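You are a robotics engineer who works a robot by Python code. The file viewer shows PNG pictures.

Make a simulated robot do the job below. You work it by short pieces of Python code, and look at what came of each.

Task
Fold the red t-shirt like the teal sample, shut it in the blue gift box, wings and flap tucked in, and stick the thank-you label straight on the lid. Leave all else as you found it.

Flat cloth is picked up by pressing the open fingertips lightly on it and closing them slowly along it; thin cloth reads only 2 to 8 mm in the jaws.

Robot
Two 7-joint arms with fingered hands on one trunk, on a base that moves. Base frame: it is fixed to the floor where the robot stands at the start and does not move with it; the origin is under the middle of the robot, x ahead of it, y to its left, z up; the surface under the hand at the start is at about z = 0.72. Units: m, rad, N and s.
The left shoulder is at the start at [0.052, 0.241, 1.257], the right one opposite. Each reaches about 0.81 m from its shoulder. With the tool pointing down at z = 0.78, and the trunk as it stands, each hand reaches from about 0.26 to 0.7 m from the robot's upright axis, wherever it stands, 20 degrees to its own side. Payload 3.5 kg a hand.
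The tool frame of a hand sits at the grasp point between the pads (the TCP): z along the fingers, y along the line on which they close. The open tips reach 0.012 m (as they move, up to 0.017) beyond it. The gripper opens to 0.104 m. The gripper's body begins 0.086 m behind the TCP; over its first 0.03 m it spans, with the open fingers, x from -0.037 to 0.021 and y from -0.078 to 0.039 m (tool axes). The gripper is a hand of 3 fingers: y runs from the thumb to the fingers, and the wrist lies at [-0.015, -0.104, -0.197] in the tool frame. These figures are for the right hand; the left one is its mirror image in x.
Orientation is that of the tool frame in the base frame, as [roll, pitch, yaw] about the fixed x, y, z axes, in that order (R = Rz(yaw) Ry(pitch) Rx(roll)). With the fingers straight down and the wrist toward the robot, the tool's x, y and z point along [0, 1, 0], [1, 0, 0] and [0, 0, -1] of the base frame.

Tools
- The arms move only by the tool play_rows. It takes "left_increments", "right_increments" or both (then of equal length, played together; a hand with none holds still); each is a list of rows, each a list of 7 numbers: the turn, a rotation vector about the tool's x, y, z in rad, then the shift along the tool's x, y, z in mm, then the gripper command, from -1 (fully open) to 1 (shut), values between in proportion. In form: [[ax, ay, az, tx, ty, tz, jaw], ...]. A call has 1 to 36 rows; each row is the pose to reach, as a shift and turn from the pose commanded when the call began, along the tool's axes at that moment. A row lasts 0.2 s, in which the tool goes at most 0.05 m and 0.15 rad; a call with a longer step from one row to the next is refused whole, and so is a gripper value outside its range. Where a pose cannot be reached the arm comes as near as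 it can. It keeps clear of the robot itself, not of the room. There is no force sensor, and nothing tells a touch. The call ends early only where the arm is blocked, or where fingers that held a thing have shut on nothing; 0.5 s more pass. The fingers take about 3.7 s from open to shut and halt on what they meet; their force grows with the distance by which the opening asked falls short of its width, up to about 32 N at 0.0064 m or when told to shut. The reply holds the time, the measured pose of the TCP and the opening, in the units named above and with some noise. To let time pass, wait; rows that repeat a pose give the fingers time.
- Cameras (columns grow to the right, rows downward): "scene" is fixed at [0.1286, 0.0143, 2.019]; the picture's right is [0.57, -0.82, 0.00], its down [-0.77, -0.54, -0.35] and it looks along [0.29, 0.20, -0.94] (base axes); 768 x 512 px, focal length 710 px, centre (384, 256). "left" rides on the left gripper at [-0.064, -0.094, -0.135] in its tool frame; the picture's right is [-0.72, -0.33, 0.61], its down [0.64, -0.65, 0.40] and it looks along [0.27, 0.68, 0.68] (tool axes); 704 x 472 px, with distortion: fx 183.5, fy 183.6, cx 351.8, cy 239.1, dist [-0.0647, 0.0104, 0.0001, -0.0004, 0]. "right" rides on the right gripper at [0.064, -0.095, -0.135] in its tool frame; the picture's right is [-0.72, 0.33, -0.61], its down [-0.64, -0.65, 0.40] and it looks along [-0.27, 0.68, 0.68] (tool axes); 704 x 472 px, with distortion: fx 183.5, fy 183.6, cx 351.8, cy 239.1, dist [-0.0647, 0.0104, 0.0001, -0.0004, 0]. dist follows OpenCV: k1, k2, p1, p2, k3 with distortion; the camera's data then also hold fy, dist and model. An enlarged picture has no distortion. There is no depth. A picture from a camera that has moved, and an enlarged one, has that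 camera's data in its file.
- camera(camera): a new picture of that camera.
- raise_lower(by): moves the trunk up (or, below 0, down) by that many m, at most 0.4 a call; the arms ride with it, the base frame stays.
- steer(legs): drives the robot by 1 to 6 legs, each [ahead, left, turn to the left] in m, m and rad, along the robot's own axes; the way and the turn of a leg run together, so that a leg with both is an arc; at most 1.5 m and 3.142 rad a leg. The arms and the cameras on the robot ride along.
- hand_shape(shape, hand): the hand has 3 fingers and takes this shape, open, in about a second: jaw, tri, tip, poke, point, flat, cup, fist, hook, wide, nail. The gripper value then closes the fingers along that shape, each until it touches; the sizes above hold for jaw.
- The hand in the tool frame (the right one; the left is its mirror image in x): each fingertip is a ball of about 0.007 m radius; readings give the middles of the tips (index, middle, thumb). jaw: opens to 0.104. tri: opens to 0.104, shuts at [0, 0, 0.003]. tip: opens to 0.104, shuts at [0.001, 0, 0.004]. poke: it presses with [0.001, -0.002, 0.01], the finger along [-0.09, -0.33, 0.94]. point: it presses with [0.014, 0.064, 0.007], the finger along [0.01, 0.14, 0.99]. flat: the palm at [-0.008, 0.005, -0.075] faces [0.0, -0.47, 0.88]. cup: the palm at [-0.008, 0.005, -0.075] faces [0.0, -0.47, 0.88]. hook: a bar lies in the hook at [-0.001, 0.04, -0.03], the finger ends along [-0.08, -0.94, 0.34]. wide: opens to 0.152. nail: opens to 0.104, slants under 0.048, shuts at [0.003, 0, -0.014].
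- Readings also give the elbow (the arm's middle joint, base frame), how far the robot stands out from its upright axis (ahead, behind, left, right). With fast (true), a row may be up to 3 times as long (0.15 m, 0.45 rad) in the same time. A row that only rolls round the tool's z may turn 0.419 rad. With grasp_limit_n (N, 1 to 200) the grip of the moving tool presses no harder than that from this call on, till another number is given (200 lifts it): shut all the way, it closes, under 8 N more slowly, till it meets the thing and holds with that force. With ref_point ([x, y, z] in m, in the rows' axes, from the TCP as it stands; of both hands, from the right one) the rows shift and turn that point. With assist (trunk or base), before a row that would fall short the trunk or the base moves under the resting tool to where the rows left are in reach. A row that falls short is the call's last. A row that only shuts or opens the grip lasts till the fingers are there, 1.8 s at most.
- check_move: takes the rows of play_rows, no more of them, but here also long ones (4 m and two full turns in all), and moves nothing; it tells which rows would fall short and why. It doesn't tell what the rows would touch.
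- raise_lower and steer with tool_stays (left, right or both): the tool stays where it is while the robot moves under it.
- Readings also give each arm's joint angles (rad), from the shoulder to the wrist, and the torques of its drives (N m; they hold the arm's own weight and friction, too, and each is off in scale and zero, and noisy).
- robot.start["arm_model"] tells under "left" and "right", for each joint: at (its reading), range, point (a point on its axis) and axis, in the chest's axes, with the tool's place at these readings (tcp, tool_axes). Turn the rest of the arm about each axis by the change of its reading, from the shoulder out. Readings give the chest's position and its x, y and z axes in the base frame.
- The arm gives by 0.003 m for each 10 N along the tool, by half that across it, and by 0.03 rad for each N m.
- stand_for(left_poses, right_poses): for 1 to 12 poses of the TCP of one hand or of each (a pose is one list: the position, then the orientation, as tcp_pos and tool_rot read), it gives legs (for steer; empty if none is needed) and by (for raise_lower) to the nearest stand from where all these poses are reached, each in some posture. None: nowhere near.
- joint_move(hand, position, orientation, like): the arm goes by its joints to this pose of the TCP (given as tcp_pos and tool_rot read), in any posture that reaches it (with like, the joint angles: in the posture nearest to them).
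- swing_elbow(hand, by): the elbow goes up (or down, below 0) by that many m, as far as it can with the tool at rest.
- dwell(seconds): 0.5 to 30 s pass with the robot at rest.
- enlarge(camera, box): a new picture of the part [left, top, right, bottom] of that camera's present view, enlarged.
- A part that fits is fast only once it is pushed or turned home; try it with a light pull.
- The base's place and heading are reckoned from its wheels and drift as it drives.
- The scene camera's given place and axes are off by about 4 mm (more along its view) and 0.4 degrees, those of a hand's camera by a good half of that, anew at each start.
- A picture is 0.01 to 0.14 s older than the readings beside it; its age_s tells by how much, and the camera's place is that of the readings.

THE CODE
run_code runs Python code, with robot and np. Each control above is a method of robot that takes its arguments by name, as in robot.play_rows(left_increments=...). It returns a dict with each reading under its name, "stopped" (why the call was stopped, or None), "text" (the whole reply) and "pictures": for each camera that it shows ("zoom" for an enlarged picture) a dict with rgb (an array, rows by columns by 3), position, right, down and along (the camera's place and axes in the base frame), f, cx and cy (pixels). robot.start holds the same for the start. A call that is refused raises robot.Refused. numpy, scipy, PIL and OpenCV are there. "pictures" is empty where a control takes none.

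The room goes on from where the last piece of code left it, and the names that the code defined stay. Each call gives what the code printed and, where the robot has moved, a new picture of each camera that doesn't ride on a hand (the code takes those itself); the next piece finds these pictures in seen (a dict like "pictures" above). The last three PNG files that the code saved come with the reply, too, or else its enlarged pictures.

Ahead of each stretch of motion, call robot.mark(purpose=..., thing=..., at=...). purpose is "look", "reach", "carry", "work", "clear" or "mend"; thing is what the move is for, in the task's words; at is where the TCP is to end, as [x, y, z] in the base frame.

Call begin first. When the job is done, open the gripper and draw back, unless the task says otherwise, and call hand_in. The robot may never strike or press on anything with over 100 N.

Request:
begin()

```text
The code runs in /workdir/runs/start0.
clock: 0.0
left_tcp_pos: [0.3286, 0.3393, 0.9396]
left_tool_rot: [-3.142, 0.0, 1.571]
left_gripper_width: 0.1037
left_shape: jaw
left_fingertips: [[-0.006, 0.058, 0.0028], [0.0112, 0.0595, 0.0037], [-0.0004, -0.0589, 0.0017]]
left_joint angles: [-0.405, 0.764, 0.305, 2.498, 0.599, -1.342, 0.45]
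left_joint torques: [1.27, 5.43, 3.4, 3.34, -0.24, 0.59, 0.06]
left_elbow: [-0.024, 0.455, 1.058]
right_tcp_pos: [0.5171, -0.0565, 0.9086]
right_tool_rot: [3.142, 0.0, 1.572]
right_gripper_width: 0.1037
right_shape: jaw
right_fingertips: [[0.0057, 0.0585, 0.0028], [-0.0108, 0.0592, 0.0036], [0.0, -0.0586, 0.0026]]
right_joint angles: [0.693, 0.18, -0.817, 1.702, 0.091, -1.541, 0.824]
right_joint torques: [10.36, -1.87, 2.8, 3.61, -0.44, 0.51, -0.09]
right_elbow: [0.239, -0.274, 1.021]
trunk travel left (down, up): [-0.353, 0.401]
robot x, y, heading: [0.0022, -0.0004, -0.006]
stands out: [0.59, 0.24, 0.53, 0.34]
chest position: [0.0321, 0.0, 1.2587]
chest axes: [[0.996, 0.0, -0.089], [0.0, 1.0, 0.0], [0.089, 0.0, 0.996]]
at 0 s; pictures: scene
```

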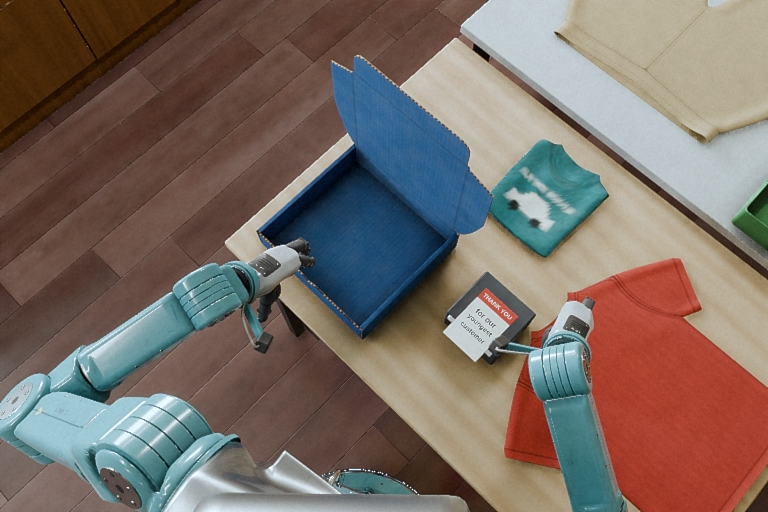

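```python
import numpy as np, cv2, json
from PIL import Image
print(robot.start.keys())
print(robot.start['text'])
print(json.dumps(robot.start['arm_model'], default=lambda o: np.asarray(o).tolist()))
p=robot.start['pictures']['scene']
print({k:v for k,v in p.items() if k!='rgb'})
def save(p,name,scale=1):
    im=Image.fromarray(np.asarray(p['rgb']).astype(np.uint8))
    if scale!=1: im=im.resize((int(im.width*scale),int(im.height*scale)),Image.LANCZOS)
    im.save(name)
r=robot.camera(camera='left'); L0=r['pictures']['left']; save(L0,'l.png',1.5)
print({k:v for k,v in L0.items() if k!='rgb'})
r=robot.camera(camera='right'); R0=r['pictures']['right']; save(R0,'r.png',1.5)
r=robot.enlarge(camera='scene',box=[230,40,530,350]); Zb=r['pictures']['zoom']; save(Zb,'zb.png')
print({k:v for k,v in Zb.items() if k!='rgb'}, Zb['rgb'].shape)
```

```text
dict_keys(['stopped', 'text', 'clock', 'left_tcp_pos', 'left_tool_rot', 'left_gripper_width', 'left_shape', 'left_fingertips', 'left_joint angles', 'left_joint torques', 'left_elbow', 'right_tcp_pos', 'right_tool_rot', 'right_gripper_width', 'right_shape', 'right_fingertips', 'right_joint angles', 'right_joint torques', 'right_elbow', 'trunk travel left (down, up)', 'robot x, y, heading', 'stands out', 'chest position', 'chest axes', 'pictures', 'arm_model'])
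clock: 0.0
left_tcp_pos: [0.3286, 0.3393, 0.9396]
left_tool_rot: [-3.142, 0.0, 1.571]
left_gripper_width: 0.1037
left_shape: jaw
left_fingertips: [[-0.006, 0.058, 0.0028], [0.0112, 0.0595, 0.0037], [-0.0004, -0.0589, 0.0017]]
left_joint angles: [-0.405, 0.764, 0.305, 2.498, 0.599, -1.342, 0.45]
left_joint torques: [1.27, 5.43, 3.4, 3.34, -0.24, 0.59, 0.06]
left_elbow: [-0.024, 0.455, 1.058]
right_tcp_pos: [0.5171, -0.0565, 0.9086]
right_tool_rot: [3.142, 0.0, 1.572]
right_gripper_width: 0.1037
right_shape: jaw
right_fingertips: [[0.0057, 0.0585, 0.0028], [-0.0108, 0.0592, 0.0036], [0.0, -0.0586, 0.0026]]
right_joint angles: [0.693, 0.18, -0.817, 1.702, 0.091, -1.541, 0.824]
right_joint torques: [10.36, -1.87, 2.8, 3.61, -0.44, 0.51, -0.09]
right_elbow: [0.239, -0.274, 1.021]
trunk travel left (down, up): [-0.353, 0.401]
robot x, y, heading: [0.0022, -0.0004, -0.006]
stands out: [0.59, 0.24, 0.53, 0.34]
chest position: [0.0321, 0.0, 1.2587]
chest axes: [[0.996, 0.0, -0.089], [0.0, 1.0, 0.0], [0.089, 0.0, 0.996]]
{"left": {"at": [-0.40561, 0.76428, 0.30491, 2.49844, 0.59795, -1.34181, 0.45012], "range": [[-1.15192, 2.96706], [-0.40143, 2.56563], [-2.56563, 2.56563], [0.03491, 2.51327], [-2.86234, 2.86234], [-2.00713, 2.00713], [-3.00197, 3.00197]], "point": [[0.02, 0.1735, 0.0], [0.02, 0.2405, 0.0], [-0.0058, 0.3031, -0.06], [-0.0384, 0.4555, -0.2054], [0.0503, 0.4346, -0.1837], [0.2022, 0.3544, -0.1043], [0.2391, 0.3544, -0.1451]], "axis": [[0.0, -1.0, 0.0], [0.9189, 0.0, -0.3946], [0.2849, -0.692, 0.6633], [0.0154, -0.6886, -0.725], [-0.8027, 0.4238, -0.4196], [-0.3229, -0.9004, -0.2916], [-0.6705, 0.0002, 0.7419]], "slides": [false, false, false, false, false, false, false], "tcp": [0.3238, 0.3393, -0.2914], "tool_axes": [[0.0001, 1.0, -0.0001], [0.996, -0.0001, 0.089],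 [0.089, -0.0001, -0.996]]}, "right": {"at": [0.69237, 0.17942, -0.81647, 1.70205, 0.09128, -1.54095, 0.82397], "range": [[-1.15192, 2.96706], [-0.40143, 2.56563], [-2.56563, 2.56563], [0.03491, 2.51327], [-2.86234, 2.86234], [-2.00713, 2.00713], [-3.00197, 3.00197]], "point": [[0.02, -0.1735, 0.0], [0.02, -0.2405, 0.0], [0.0768, -0.2567, -0.0685], [0.227, -0.2737, -0.2188], [0.2937, -0.2107, -0.2005], [0.3926, -0.0717, -0.1184], [0.4295, -0.0717, -0.1592]], "axis": [[0.0, -1.0, 0.0], [-0.7698, 0.0, -0.6383], [0.6281, -0.1784, -0.7574], [0.483, -0.6738, 0.5592], [0.5226, 0.7343, 0.4333], [0.545, -0.6785, 0.4925], [0.671, 0.0007, -0.7415]], "slides": [false, false, false, false, false, false, false], "tcp": [0.5143, -0.0565, -0.3055], "tool_axes": [[-0.0012, 1.0, -0.0002], [0.996, 0.0012, 0.0897], [0.0897, -0.0001, -0.996]]}}
{'position': array([0.1286, 0.0143, 2.019 ]), 'right': array([ 0.5741, -0.8188,  0.    ]), 'down': array([-0.7666, -0.5374, -0.3514]), 'along': array([ 0.2877,  0.2017, -0.9362]), 'f': 709.6, 'cx': 384.0, 'cy': 256.0, 'age_s': 0.089}
{'position': array([0.2345, 0.2748, 1.0758]), 'right': array([-0.3268, -0.7189, -0.6136]), 'down': array([-0.6533,  0.6409, -0.4031]), 'along': array([ 0.683 ,  0.2691, -0.6791]), 'f': 183.5, 'cx': 351.8, 'cy': 239.1, 'fy': 183.6, 'dist': array([-0.0647,  0.0104,  0.0001, -0.0004,  0.    ]), 'model': 'radial', 'age_s': 0.093}
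{'position': array([0.1286, 0.0143, 2.019 ]), 'right': array([ 0.5741, -0.8188,  0.    ]), 'down': array([-0.7666, -0.5374, -0.3514]), 'along': array([ 0.2877,  0.2017, -0.9362]), 'f': 1172.0, 'cx': 390.6, 'cy': 356.7, 'age_s': 0.089} (512, 768, 3)
at 0 s; pictures: l.png, r.png, zb.png
```

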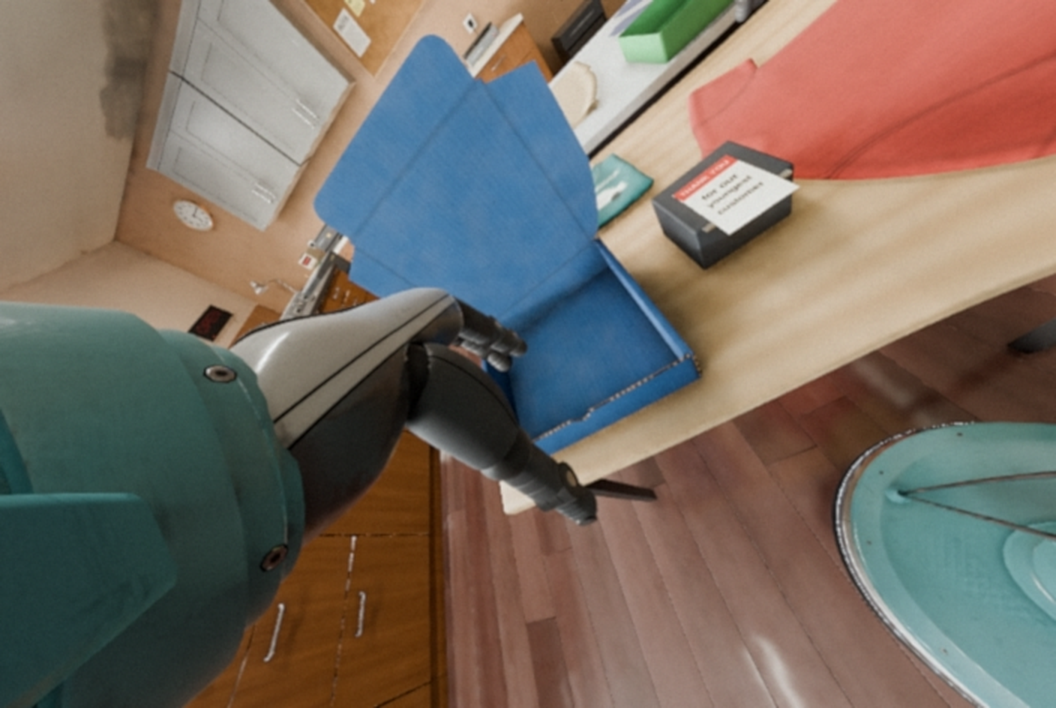

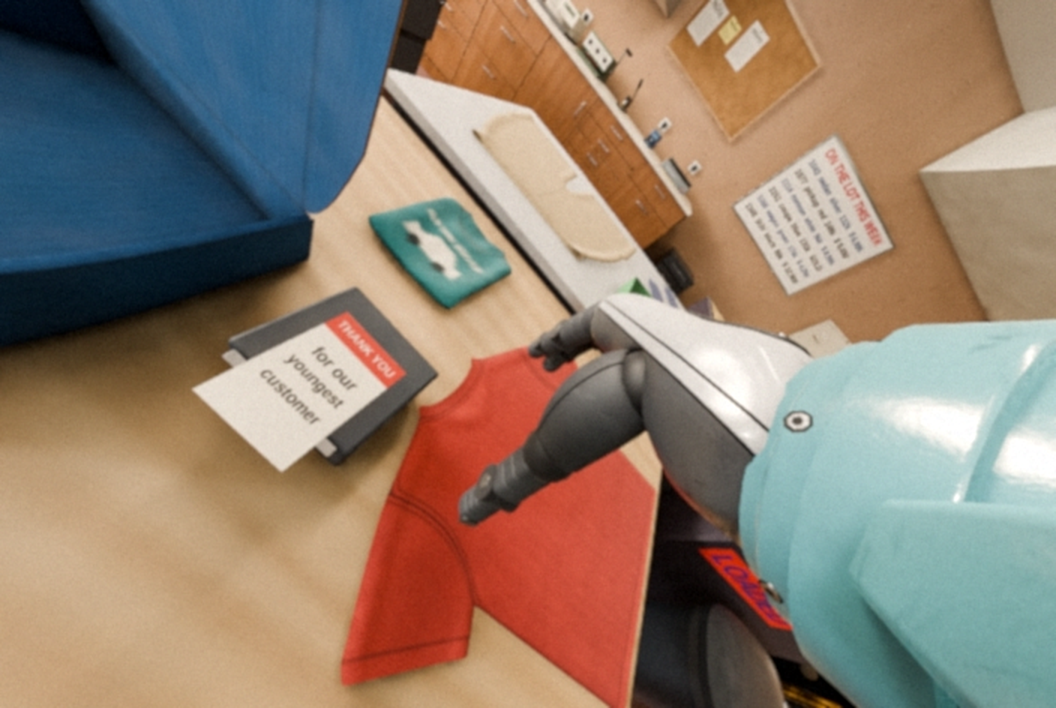

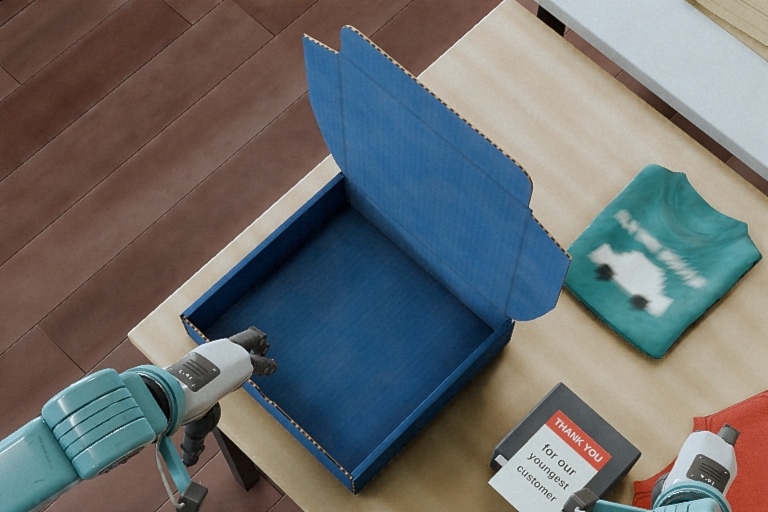

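```python
def zoom(cam,box,name):
    r=robot.enlarge(camera=cam,box=list(box)); z=r['pictures']['zoom']; save(z,name); return z
Zs=zoom('scene',[470,130,650,270],'zs.png')
Zl=zoom('scene',[420,260,580,380],'zl.png')
Zr=zoom('scene',[468,240,768,512],'zr.png')
```

```text
at 0 s; pictures: zs.png, zl.png, zr.png
```

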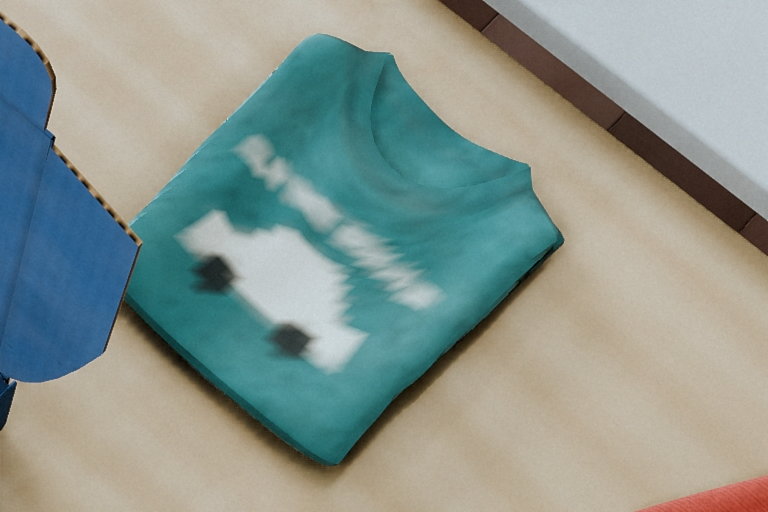

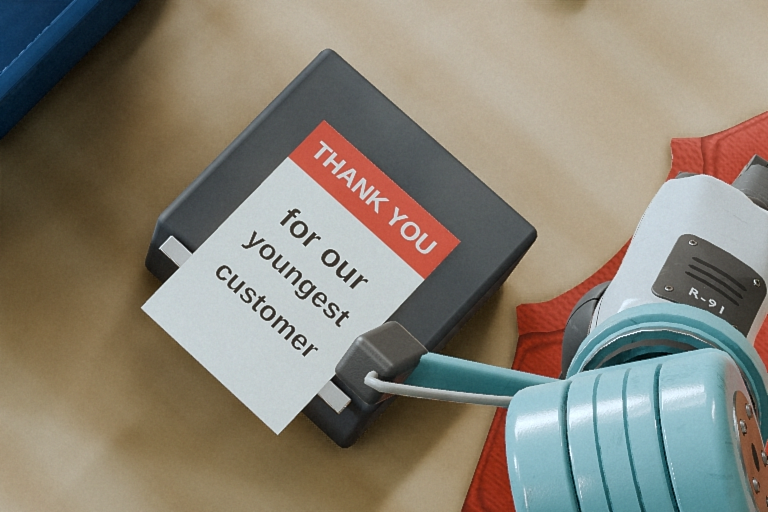

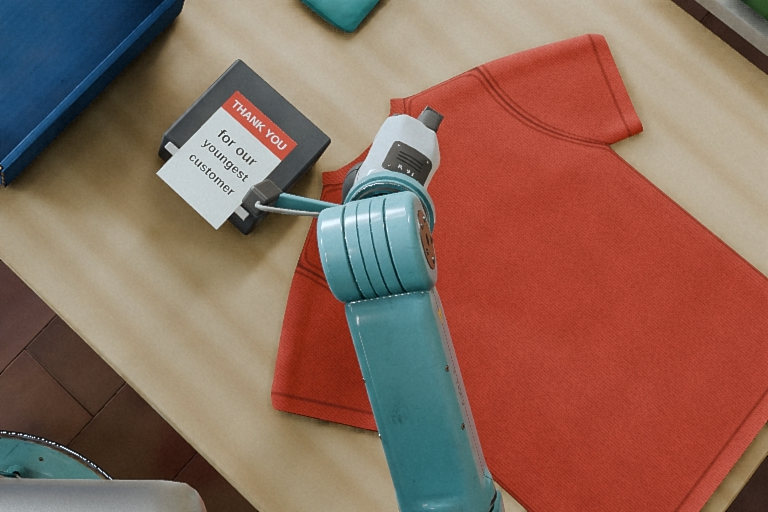

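```python
from scipy.spatial.transform import Rotation as Rot
def proj(p,P):
    P=np.atleast_2d(np.asarray(P,float)); d=P-p['position']
    x=d@p['right']/(d@p['along']); y=d@p['down']/(d@p['along'])
    if 'dist' in p and p['dist'] is not None:
        k1,k2,p1,p2,k3=p['dist']; r2=x*x+y*y; k=1+k1*r2+k2*r2*r2+k3*r2**3
        x,y=x*k+2*p1*x*y+p2*(r2+2*x*x), y*k+p1*(r2+2*y*y)+2*p2*x*y
    u=p['cx']+p['f']*x; v=p['cy']+p.get('fy',p['f'])*y
    bad=(d@p['along'])<=0.005
    u[bad]=-1e4; v[bad]=-1e4
    return np.stack([u,v],1)
def ray(p,u,v):
    if 'dist' in p and p['dist'] is not None:
        K=np.array([[p['f'],0,p['cx']],[0,p.get('fy',p['f']),p['cy']],[0,0,1]])
        xy=cv2.undistortPointsIter(np.array([[[u,v]]],float),K,np.array(p['dist']),None,None,(3,100,1e-9))[0,0]
    else: xy=[(u-p['cx'])/p['f'],(v-p['cy'])/p['f']]
    d=p['along']+xy[0]*p['right']+xy[1]*p['down']; return d/np.linalg.norm(d)
def onz(p,u,v,z=0.72):
    d=ray(p,u,v); return p['position']+d*(z-p['position'][2])/d[2]
def tri(obs):
    A=np.zeros((3,3)); b=np.zeros(3)
    for p,u,v in obs:
        d=ray(p,u,v); M=np.eye(3)-np.outer(d,d); A+=M; b+=M@p['position']
    X=np.linalg.solve(A,b)
    return X,[np.round(proj(p,X)[0]-[u,v],1).tolist() for p,u,v in obs]
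def topview(p,name,xr=(0.2,1.0),yr=(-0.7,0.6),z=0.72,res=0.001,grid=0.05):
    xs=np.arange(xr[1],xr[0],-res); ys=np.arange(yr[1],yr[0],-res)
    Y,X=np.meshgrid(ys,xs)
    uv=proj(p,np.stack([X.ravel(),Y.ravel(),np.full(X.size,z)],1)).astype(np.float32)
    im=cv2.remap(np.ascontiguousarray(p['rgb']).astype(np.uint8),uv[:,0].reshape(X.shape),uv[:,1].reshape(X.shape),cv2.INTER_CUBIC)
    if grid:
        ov=im.copy()
        for x in np.arange(np.ceil(xr[0]/grid)*grid,xr[1],grid):
            r_=int(round((xr[1]-x)/res)); cv2.line(ov,(0,r_),(im.shape[1],r_),(255,255,0),1)
        for y in np.arange(np.ceil(yr[0]/grid)*grid,yr[1],grid):
            c=int(round((yr[1]-y)/res)); cv2.line(ov,(c,0),(c,im.shape[0]),(255,255,0),1)
        im=cv2.addWeighted(im,0.7,ov,0.3,0)
        for x in np.arange(np.ceil(xr[0]/grid)*grid,xr[1],grid):
            r_=int(round((xr[1]-x)/res)); cv2.putText(im,'%.2f'%x,(2,r_-2),cv2.FONT_HERSHEY_SIMPLEX,0.4,(255,255,255),1)
        for y in np.arange(np.ceil(yr[0]/grid)*grid,yr[1],grid):
            c=int(round((yr[1]-y)/res)); cv2.putText(im,'%.2f'%y,(c-14,12),cv2.FONT_HERSHEY_SIMPLEX,0.35,(255,255,255),1)
    if name: Image.fromarray(im).save(name)
    return im
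S0=robot.start['pictures']['scene']
topview(S0,'top.png',xr=(0.15,1.05),yr=(-0.75,0.65))
topview(R0,'topR.png',xr=(0.15,1.05),yr=(-0.75,0.65))
topview(L0,'topL.png',xr=(0.15,1.05),yr=(-0.75,0.65))
```

```text
at 0 s; pictures: top.png, topR.png, topL.png
```

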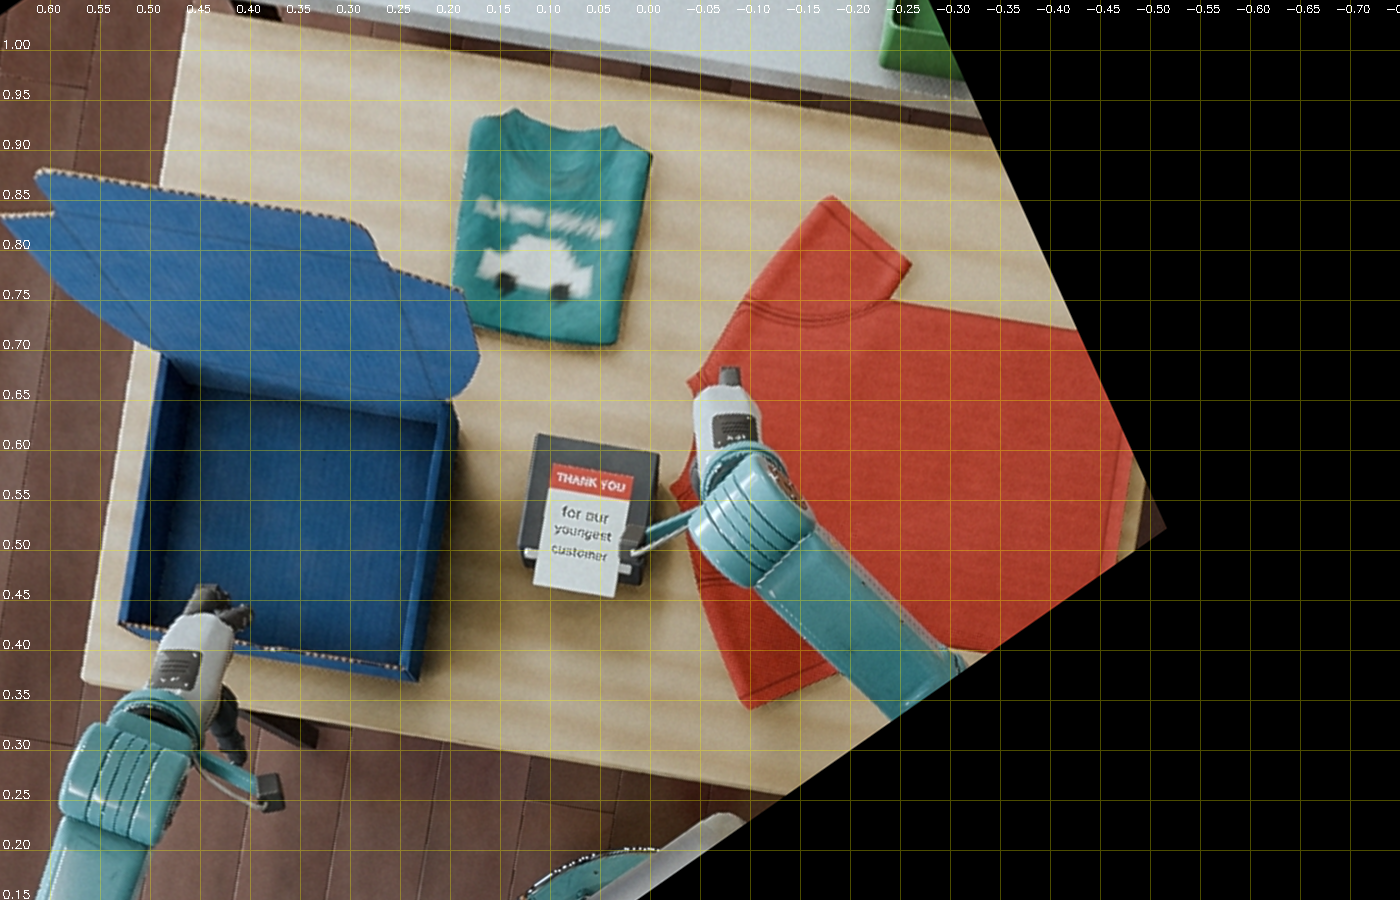

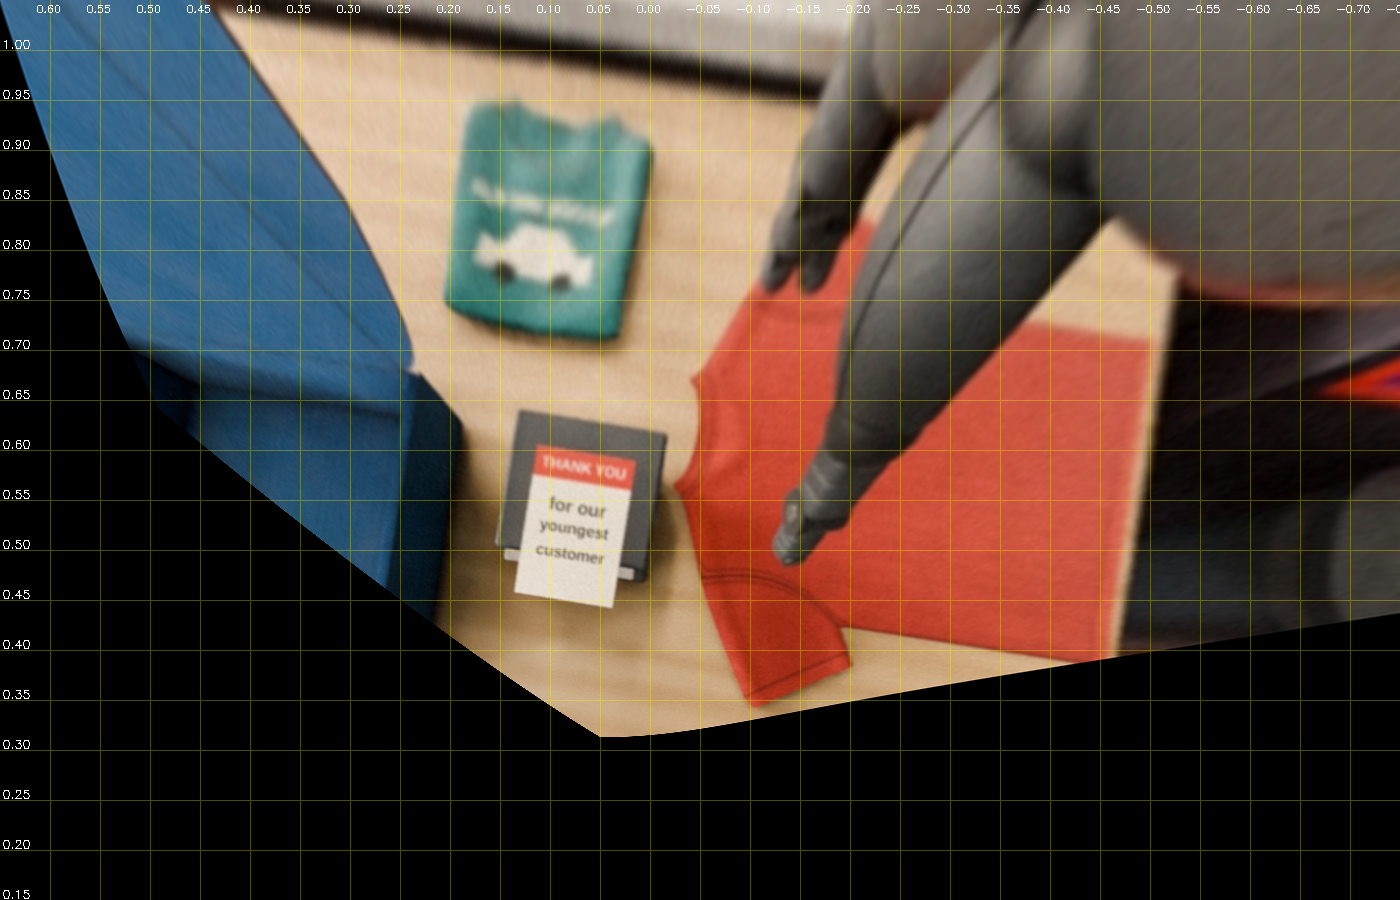

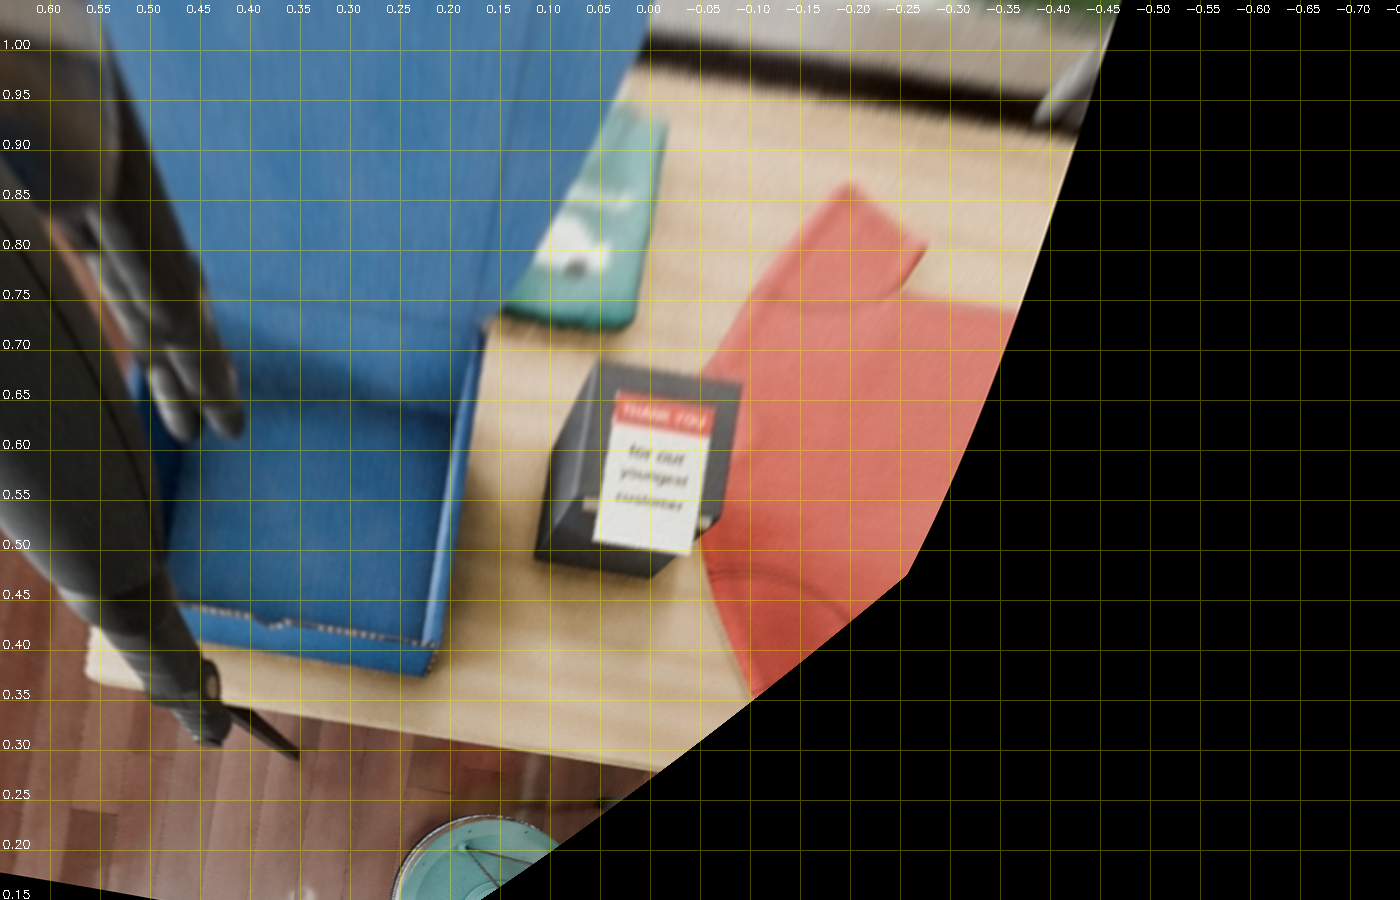

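```python
Z1=zoom('right',[235,120,355,215],'z1.png')
Z2=zoom('right',[380,270,620,472],'z2.png')
Z3=zoom('left',[420,80,550,190],'z3.png')
```

```text
at 0 s; pictures: z1.png, z2.png, z3.png
```

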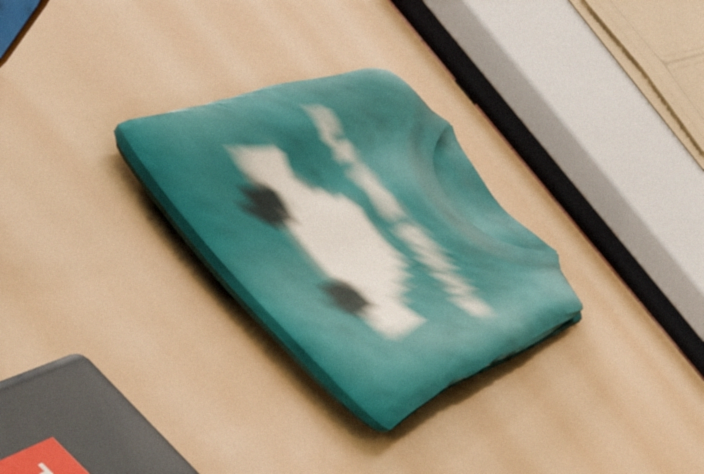

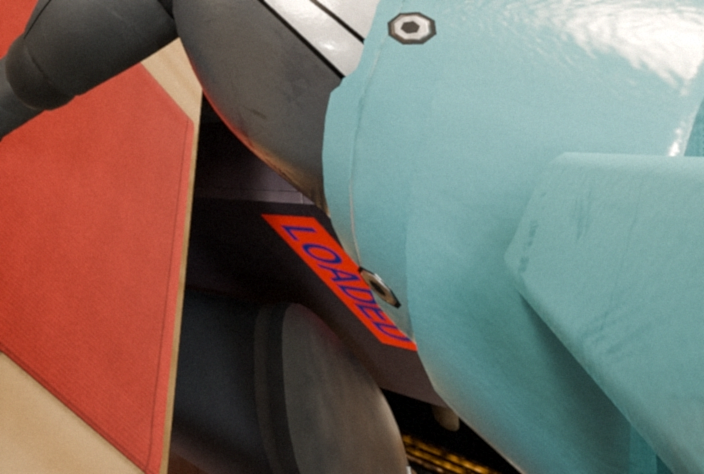

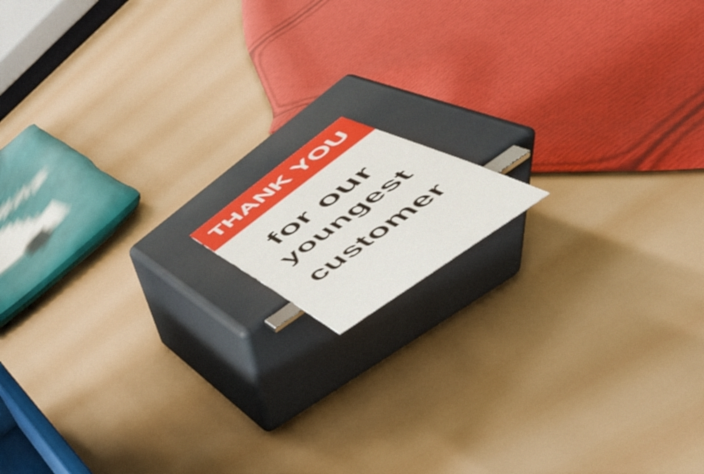

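```python
Z4=zoom('left',[200,10,480,310],'z4.png')
Z5=zoom('left',[480,170,704,472],'z5.png')
Z6=zoom('right',[0,0,290,250],'z6.png')
```

```text
at 0 s; pictures: z4.png, z5.png, z6.png
```

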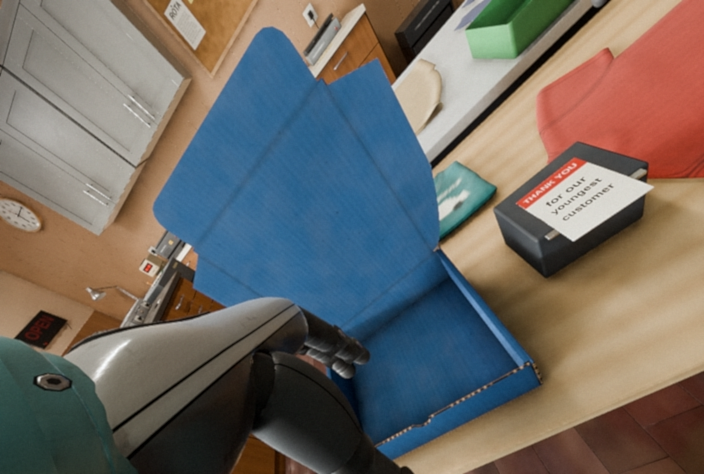

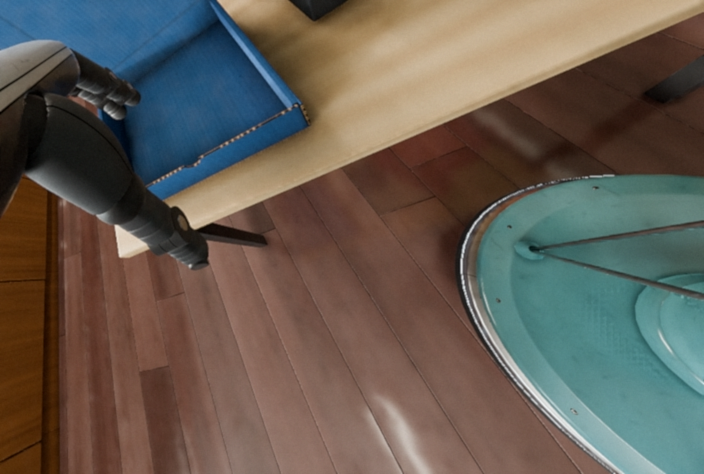

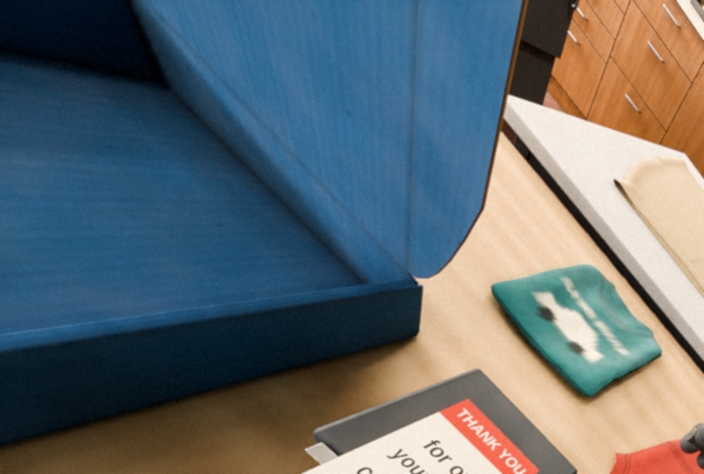

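```python
Za=zoom('scene',[630,245,750,325],'za.png')
Zb2=zoom('scene',[480,410,600,490],'zb.png')
Zc=zoom('right',[200,340,360,470],'zc.png')
```

```text
at 0 s; pictures: za.png, zb.png, zc.png
```

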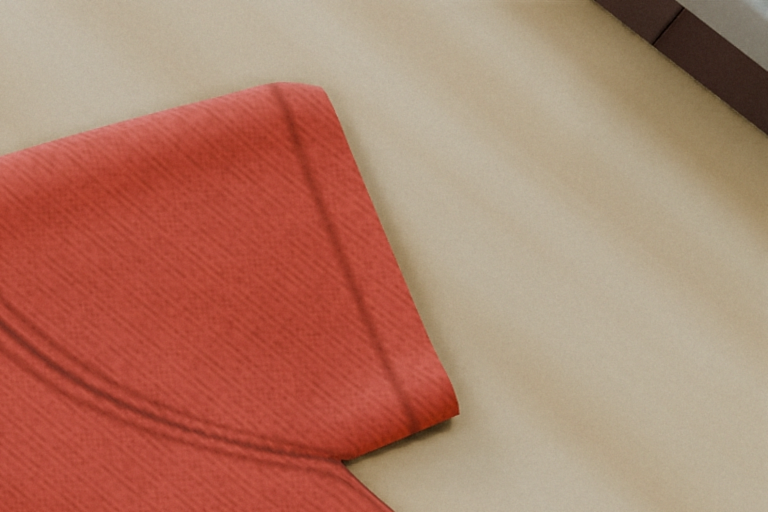

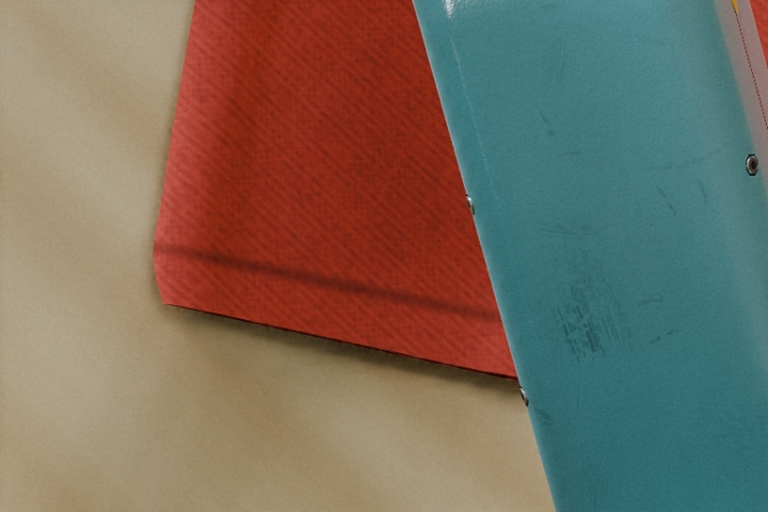

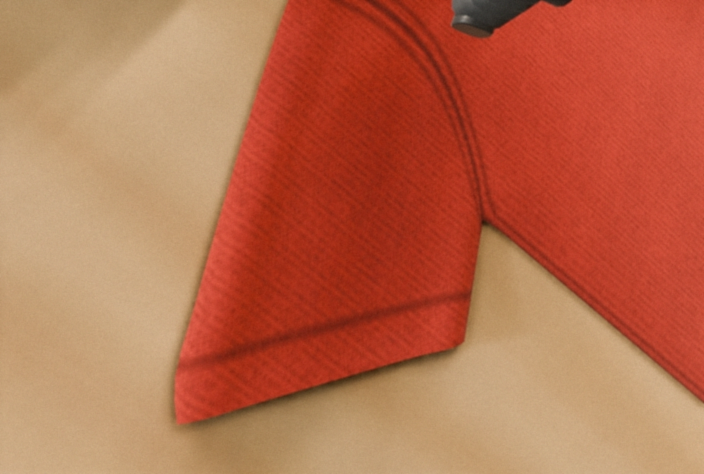

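```python
np.set_printoptions(precision=4,suppress=True,linewidth=160)
print('near sleeve tip',tri([(Zb2,164,304),(Zc,177,425)]))
print('sleeve hemline',tri([(Zb2,155,248),(Zc,177,367)]))
print('label TL',tri([(Zl,324,120),(Z3,190,236),(Z6,468,399)]))
print('label TR',tri([(Zl,461,241),(Z3,341,116),(R0,406/1.5,375/1.5)]))
print('label BL',tri([(Zl,141,307),(Z3,336,335),(R0,192/1.5,388/1.5)]))
print('label BR',tri([(Zl,278,435),(Z3,550,194),(R0,282/1.5,471/1.5)]))
print('disp bottom FL',onz(Z3,268,430),'FR',onz(Z3,519,273),'BL',onz(Z3,162,340))
print('box bottom FR',tri([(Zb,356,494),(Z4,541,384)]), 'top FR',tri([(Zb,352,478),(Z4,533,364)]))
print('box back R top',tri([(Zb,513,320),(Z4,440,250),(Z6,420,286)]))
print('lid corner R',tri([(Zb,530,208),(Z4,328,85)]))
print('wing corner R',tri([(Zb,571,258),(Z4,378,59)]))
print('sample',tri([(Zs,335,464),(Z1,388,432)]),tri([(Zs,564,240),(Z1,581,316)]),tri([(Zs,392,53),(Z1,452,126)]),tri([(Zs,529,165),(Z1,556,252)]), tri([(Zs,212,273),(Z1,265,203)]),tri([(Zs,291,339),(Z1,343,298)]))
TH=np.radians(-9.2)
U=np.array([np.cos(TH),np.sin(TH),0]); V=np.array([-np.sin(TH),np.cos(TH),0]); EZ=np.array([0,0,1.])
RT=np.stack([U,V,EZ],1)
def T2B(q): return RT@np.asarray(q,float)
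def B2T(q): return RT.T@np.asarray(q,float)
def totable(p):
    q=dict(p)
    for k in('position','right','down','along'): q[k]=RT.T@p[k]
    return q
topview(totable(S0),'top.png',xr=(0.2,1.0),yr=(-0.5,0.75))
topview(totable(R0),'topR.png',xr=(0.25,0.95),yr=(-0.5,0.35))
```

```text
near sleeve tip (array([ 0.3411, -0.1021,  0.7202]), [[8.8, 0.5], [-8.6, 3.5]])
sleeve hemline (array([ 0.3523, -0.0921,  0.72  ]), [[8.2, 0.6], [-7.8, 2.7]])
label TL (array([0.5592, 0.0881, 0.7995]), [[6.7, 2.0], [-0.4, 1.5], [-3.4, -1.8]])
label TR (array([0.5461, 0.0138, 0.801 ]), [[5.0, 1.9], [1.8, -0.0], [-1.4, -1.2]])
label BL (array([0.4487, 0.1071, 0.7978]), [[8.3, -0.9], [-0.2, 3.5], [-4.0, -0.2]])
label BR (array([0.4358, 0.0321, 0.7985]), [[7.9, -1.3], [-2.3, 2.7], [-3.6, 1.2]])
disp bottom FL [0.4902 0.1169 0.72  ] FR [0.4689 0.0021 0.72  ] BL [0.5969 0.0999 0.72  ]
box bottom FR (array([0.3662, 0.2282, 0.7364]), [[0.0, -0.1], [0.1, 0.1]]) top FR (array([0.364 , 0.2296, 0.8005]), [[0.1, 2.3], [-2.7, -0.5]])
box back R top (array([0.6252, 0.1882, 0.7833]), [[2.9, 1.7], [-1.3, 0.8], [-2.6, -1.2]])
lid corner R (array([0.6262, 0.1989, 1.036 ]), [[3.8, 4.7], [-4.8, 3.0]])
wing corner R (array([0.6148, 0.1457, 1.0161]), [[1.5, 2.3], [-2.4, 1.4]])
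sample (array([0.7027, 0.0303, 0.7342]), [[4.3, 2.0], [-4.5, -3.2]]) (array([ 0.892 , -0.0043,  0.7262]), [[1.5, 0.8], [-0.9, -1.0]]) (array([0.9394, 0.1308, 0.7267]), [[3.2, 0.8], [-2.6, -1.7]]) (array([0.9203, 0.0335, 0.7281]), [[2.0, 0.9], [-1.4, -1.3]]) (array([0.7613, 0.1419, 0.7337]), [[4.1, 0.2], [-4.8, -1.8]]) (array([0.7533, 0.0877, 0.7302]), [[2.2, 0.5], [-2.3, -1.2]])
at 0 s; pictures: top.png, topR.png
```

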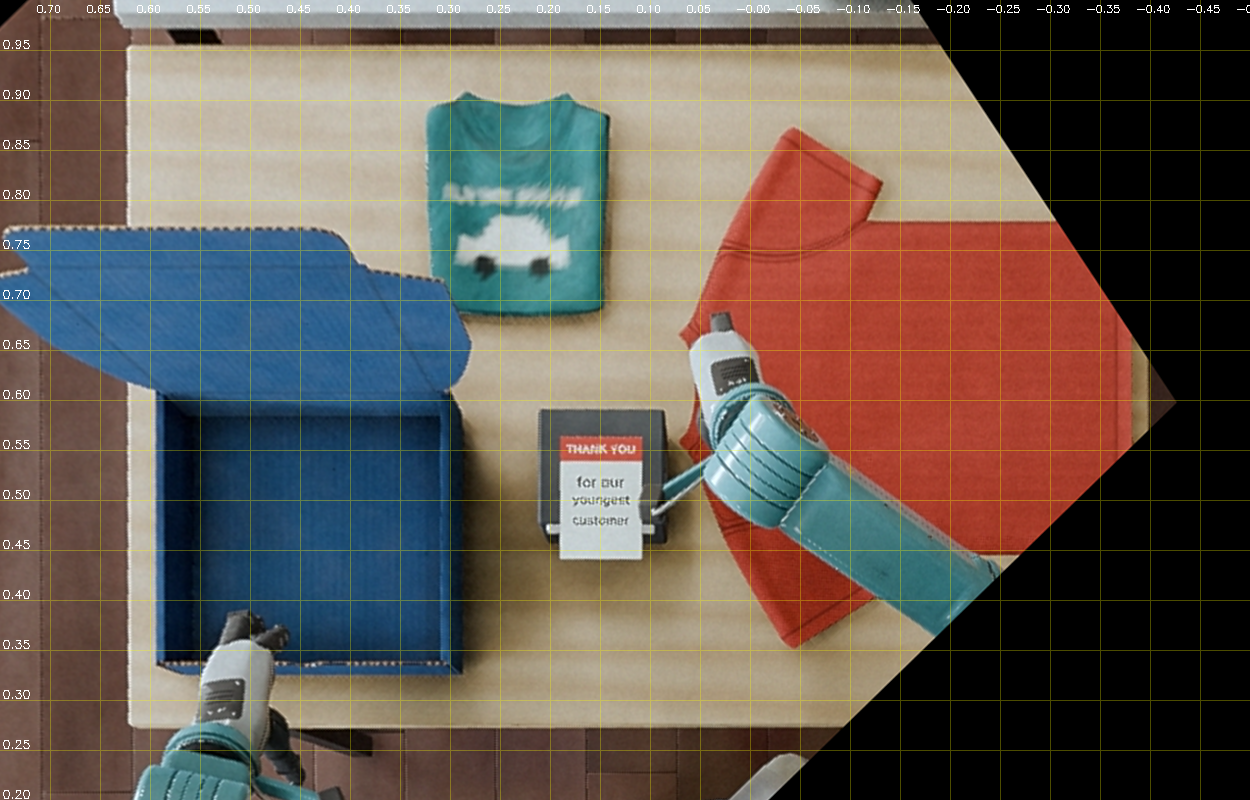

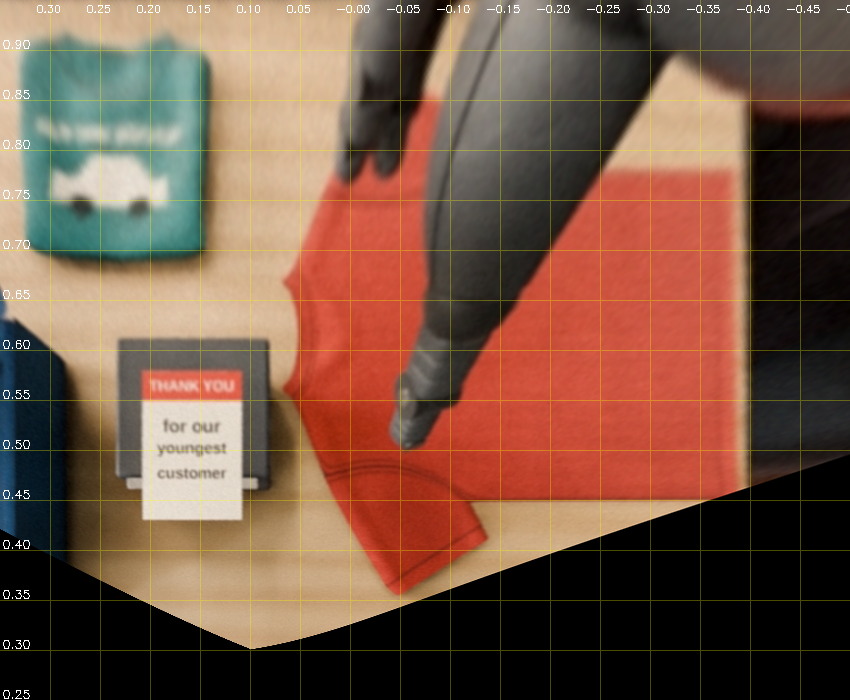

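```python
def RTool(yaw,pitch=0,roll=0):
    """table-frame orientation: tool y points along yaw (deg from +u), fingers down; pitch>0 swings the tips toward tool +y; roll>0 swings tips toward tool +x"""
    a=np.radians(yaw); y=np.array([np.cos(a),np.sin(a),0]); z=np.array([0,0,-1.]); x=np.cross(y,z)
    R=np.stack([x,y,z],1)
    return R@Rot.from_rotvec([-np.radians(pitch),0,0]).as_matrix()@Rot.from_rotvec([0,np.radians(roll),0]).as_matrix()
def pose6(q,R):
    return list(map(float,np.r_[T2B(q),Rot.from_matrix(RT@R).as_euler('xyz')]))
print(pose6([0.5,0,0.8],RTool(9.2)), RTool(0,30)[:,2], RTool(0,0,30)[:,2])
def sf(L,R):
    kw={}
    if L: kw['left_poses']=[pose6(*p) for p in L]
    if R: kw['right_poses']=[pose6(*p) for p in R]
    r=robot.stand_for(**kw); print(r['text']); return r
sf([([0.83,-0.07,0.73],RTool(-30)),([0.70,-0.07,0.86],RTool(-30)),([0.57,-0.07,0.74],RTool(-30))],
   [([0.77,-0.355,0.73],RTool(80)),([0.70,-0.355,0.80],RTool(80)),([0.63,-0.355,0.74],RTool(80))])
sf([([0.83,-0.07,0.73],RTool(-30)),([0.70,-0.07,0.86],RTool(-30)),([0.57,-0.07,0.74],RTool(-30))],
   [([0.77,-0.355,0.73],RTool(0)),([0.70,-0.355,0.80],RTool(0)),([0.63,-0.355,0.74],RTool(0))])
sf([([0.83,-0.07,0.73],RTool(-30,25)),([0.70,-0.07,0.86],RTool(-30,25)),([0.57,-0.07,0.74],RTool(-30,25))],
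   [([0.77,-0.355,0.73],RTool(90,0,-25)),([0.70,-0.355,0.80],RTool(90,0,-25)),([0.63,-0.355,0.74],RTool(90,0,-25))])
sf([([0.40,-0.07,0.73],RTool(-90)),([0.525,-0.07,0.86],RTool(-90)),([0.66,-0.07,0.74],RTool(-90))],
   [([0.455,-0.355,0.73],RTool(90)),([0.525,-0.355,0.80],RTool(90)),([0.60,-0.355,0.74],RTool(90))])
```

```text
[0.49356813253649395, -0.07994059384591742, 0.8, 3.141592653589793, 0.0, 1.5707963267948966] [ 0.5    0.    -0.866] [ 0.     0.5   -0.866]
legs: [[0.15, -0.15, 0.0], [0.0, 0.0, -0.262]]
by: -0.2
legs: [[0.15, -0.15, 0.0], [0.0, 0.0, -0.262]]
by: -0.2
legs: [[0.15, -0.075, 0.0], [0.0, 0.0, -0.262]]
by: -0.2
legs: [[0.075, -0.075, 0.0], [0.0, 0.0, -0.262]]
by: -0.2
at 0 s; pictures: scene
```

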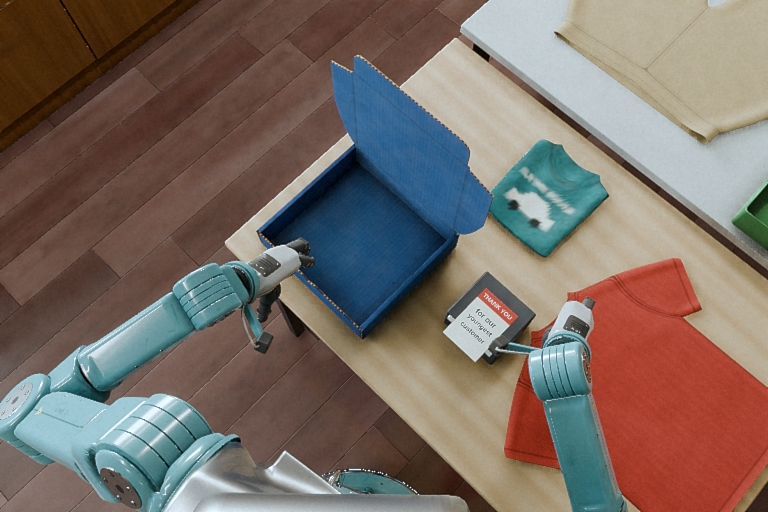

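```python
Zd=zoom('scene',[150,370,500,512],'zd.png')
Ze=zoom('left',[560,180,704,400],'ze.png')
topview(totable(L0),'topL.png',xr=(-0.5,1.0),yr=(-1.0,1.0),z=0.0,res=0.002,grid=0.1)
```

```text
at 0 s; pictures: zd.png, ze.png, topL.png
```

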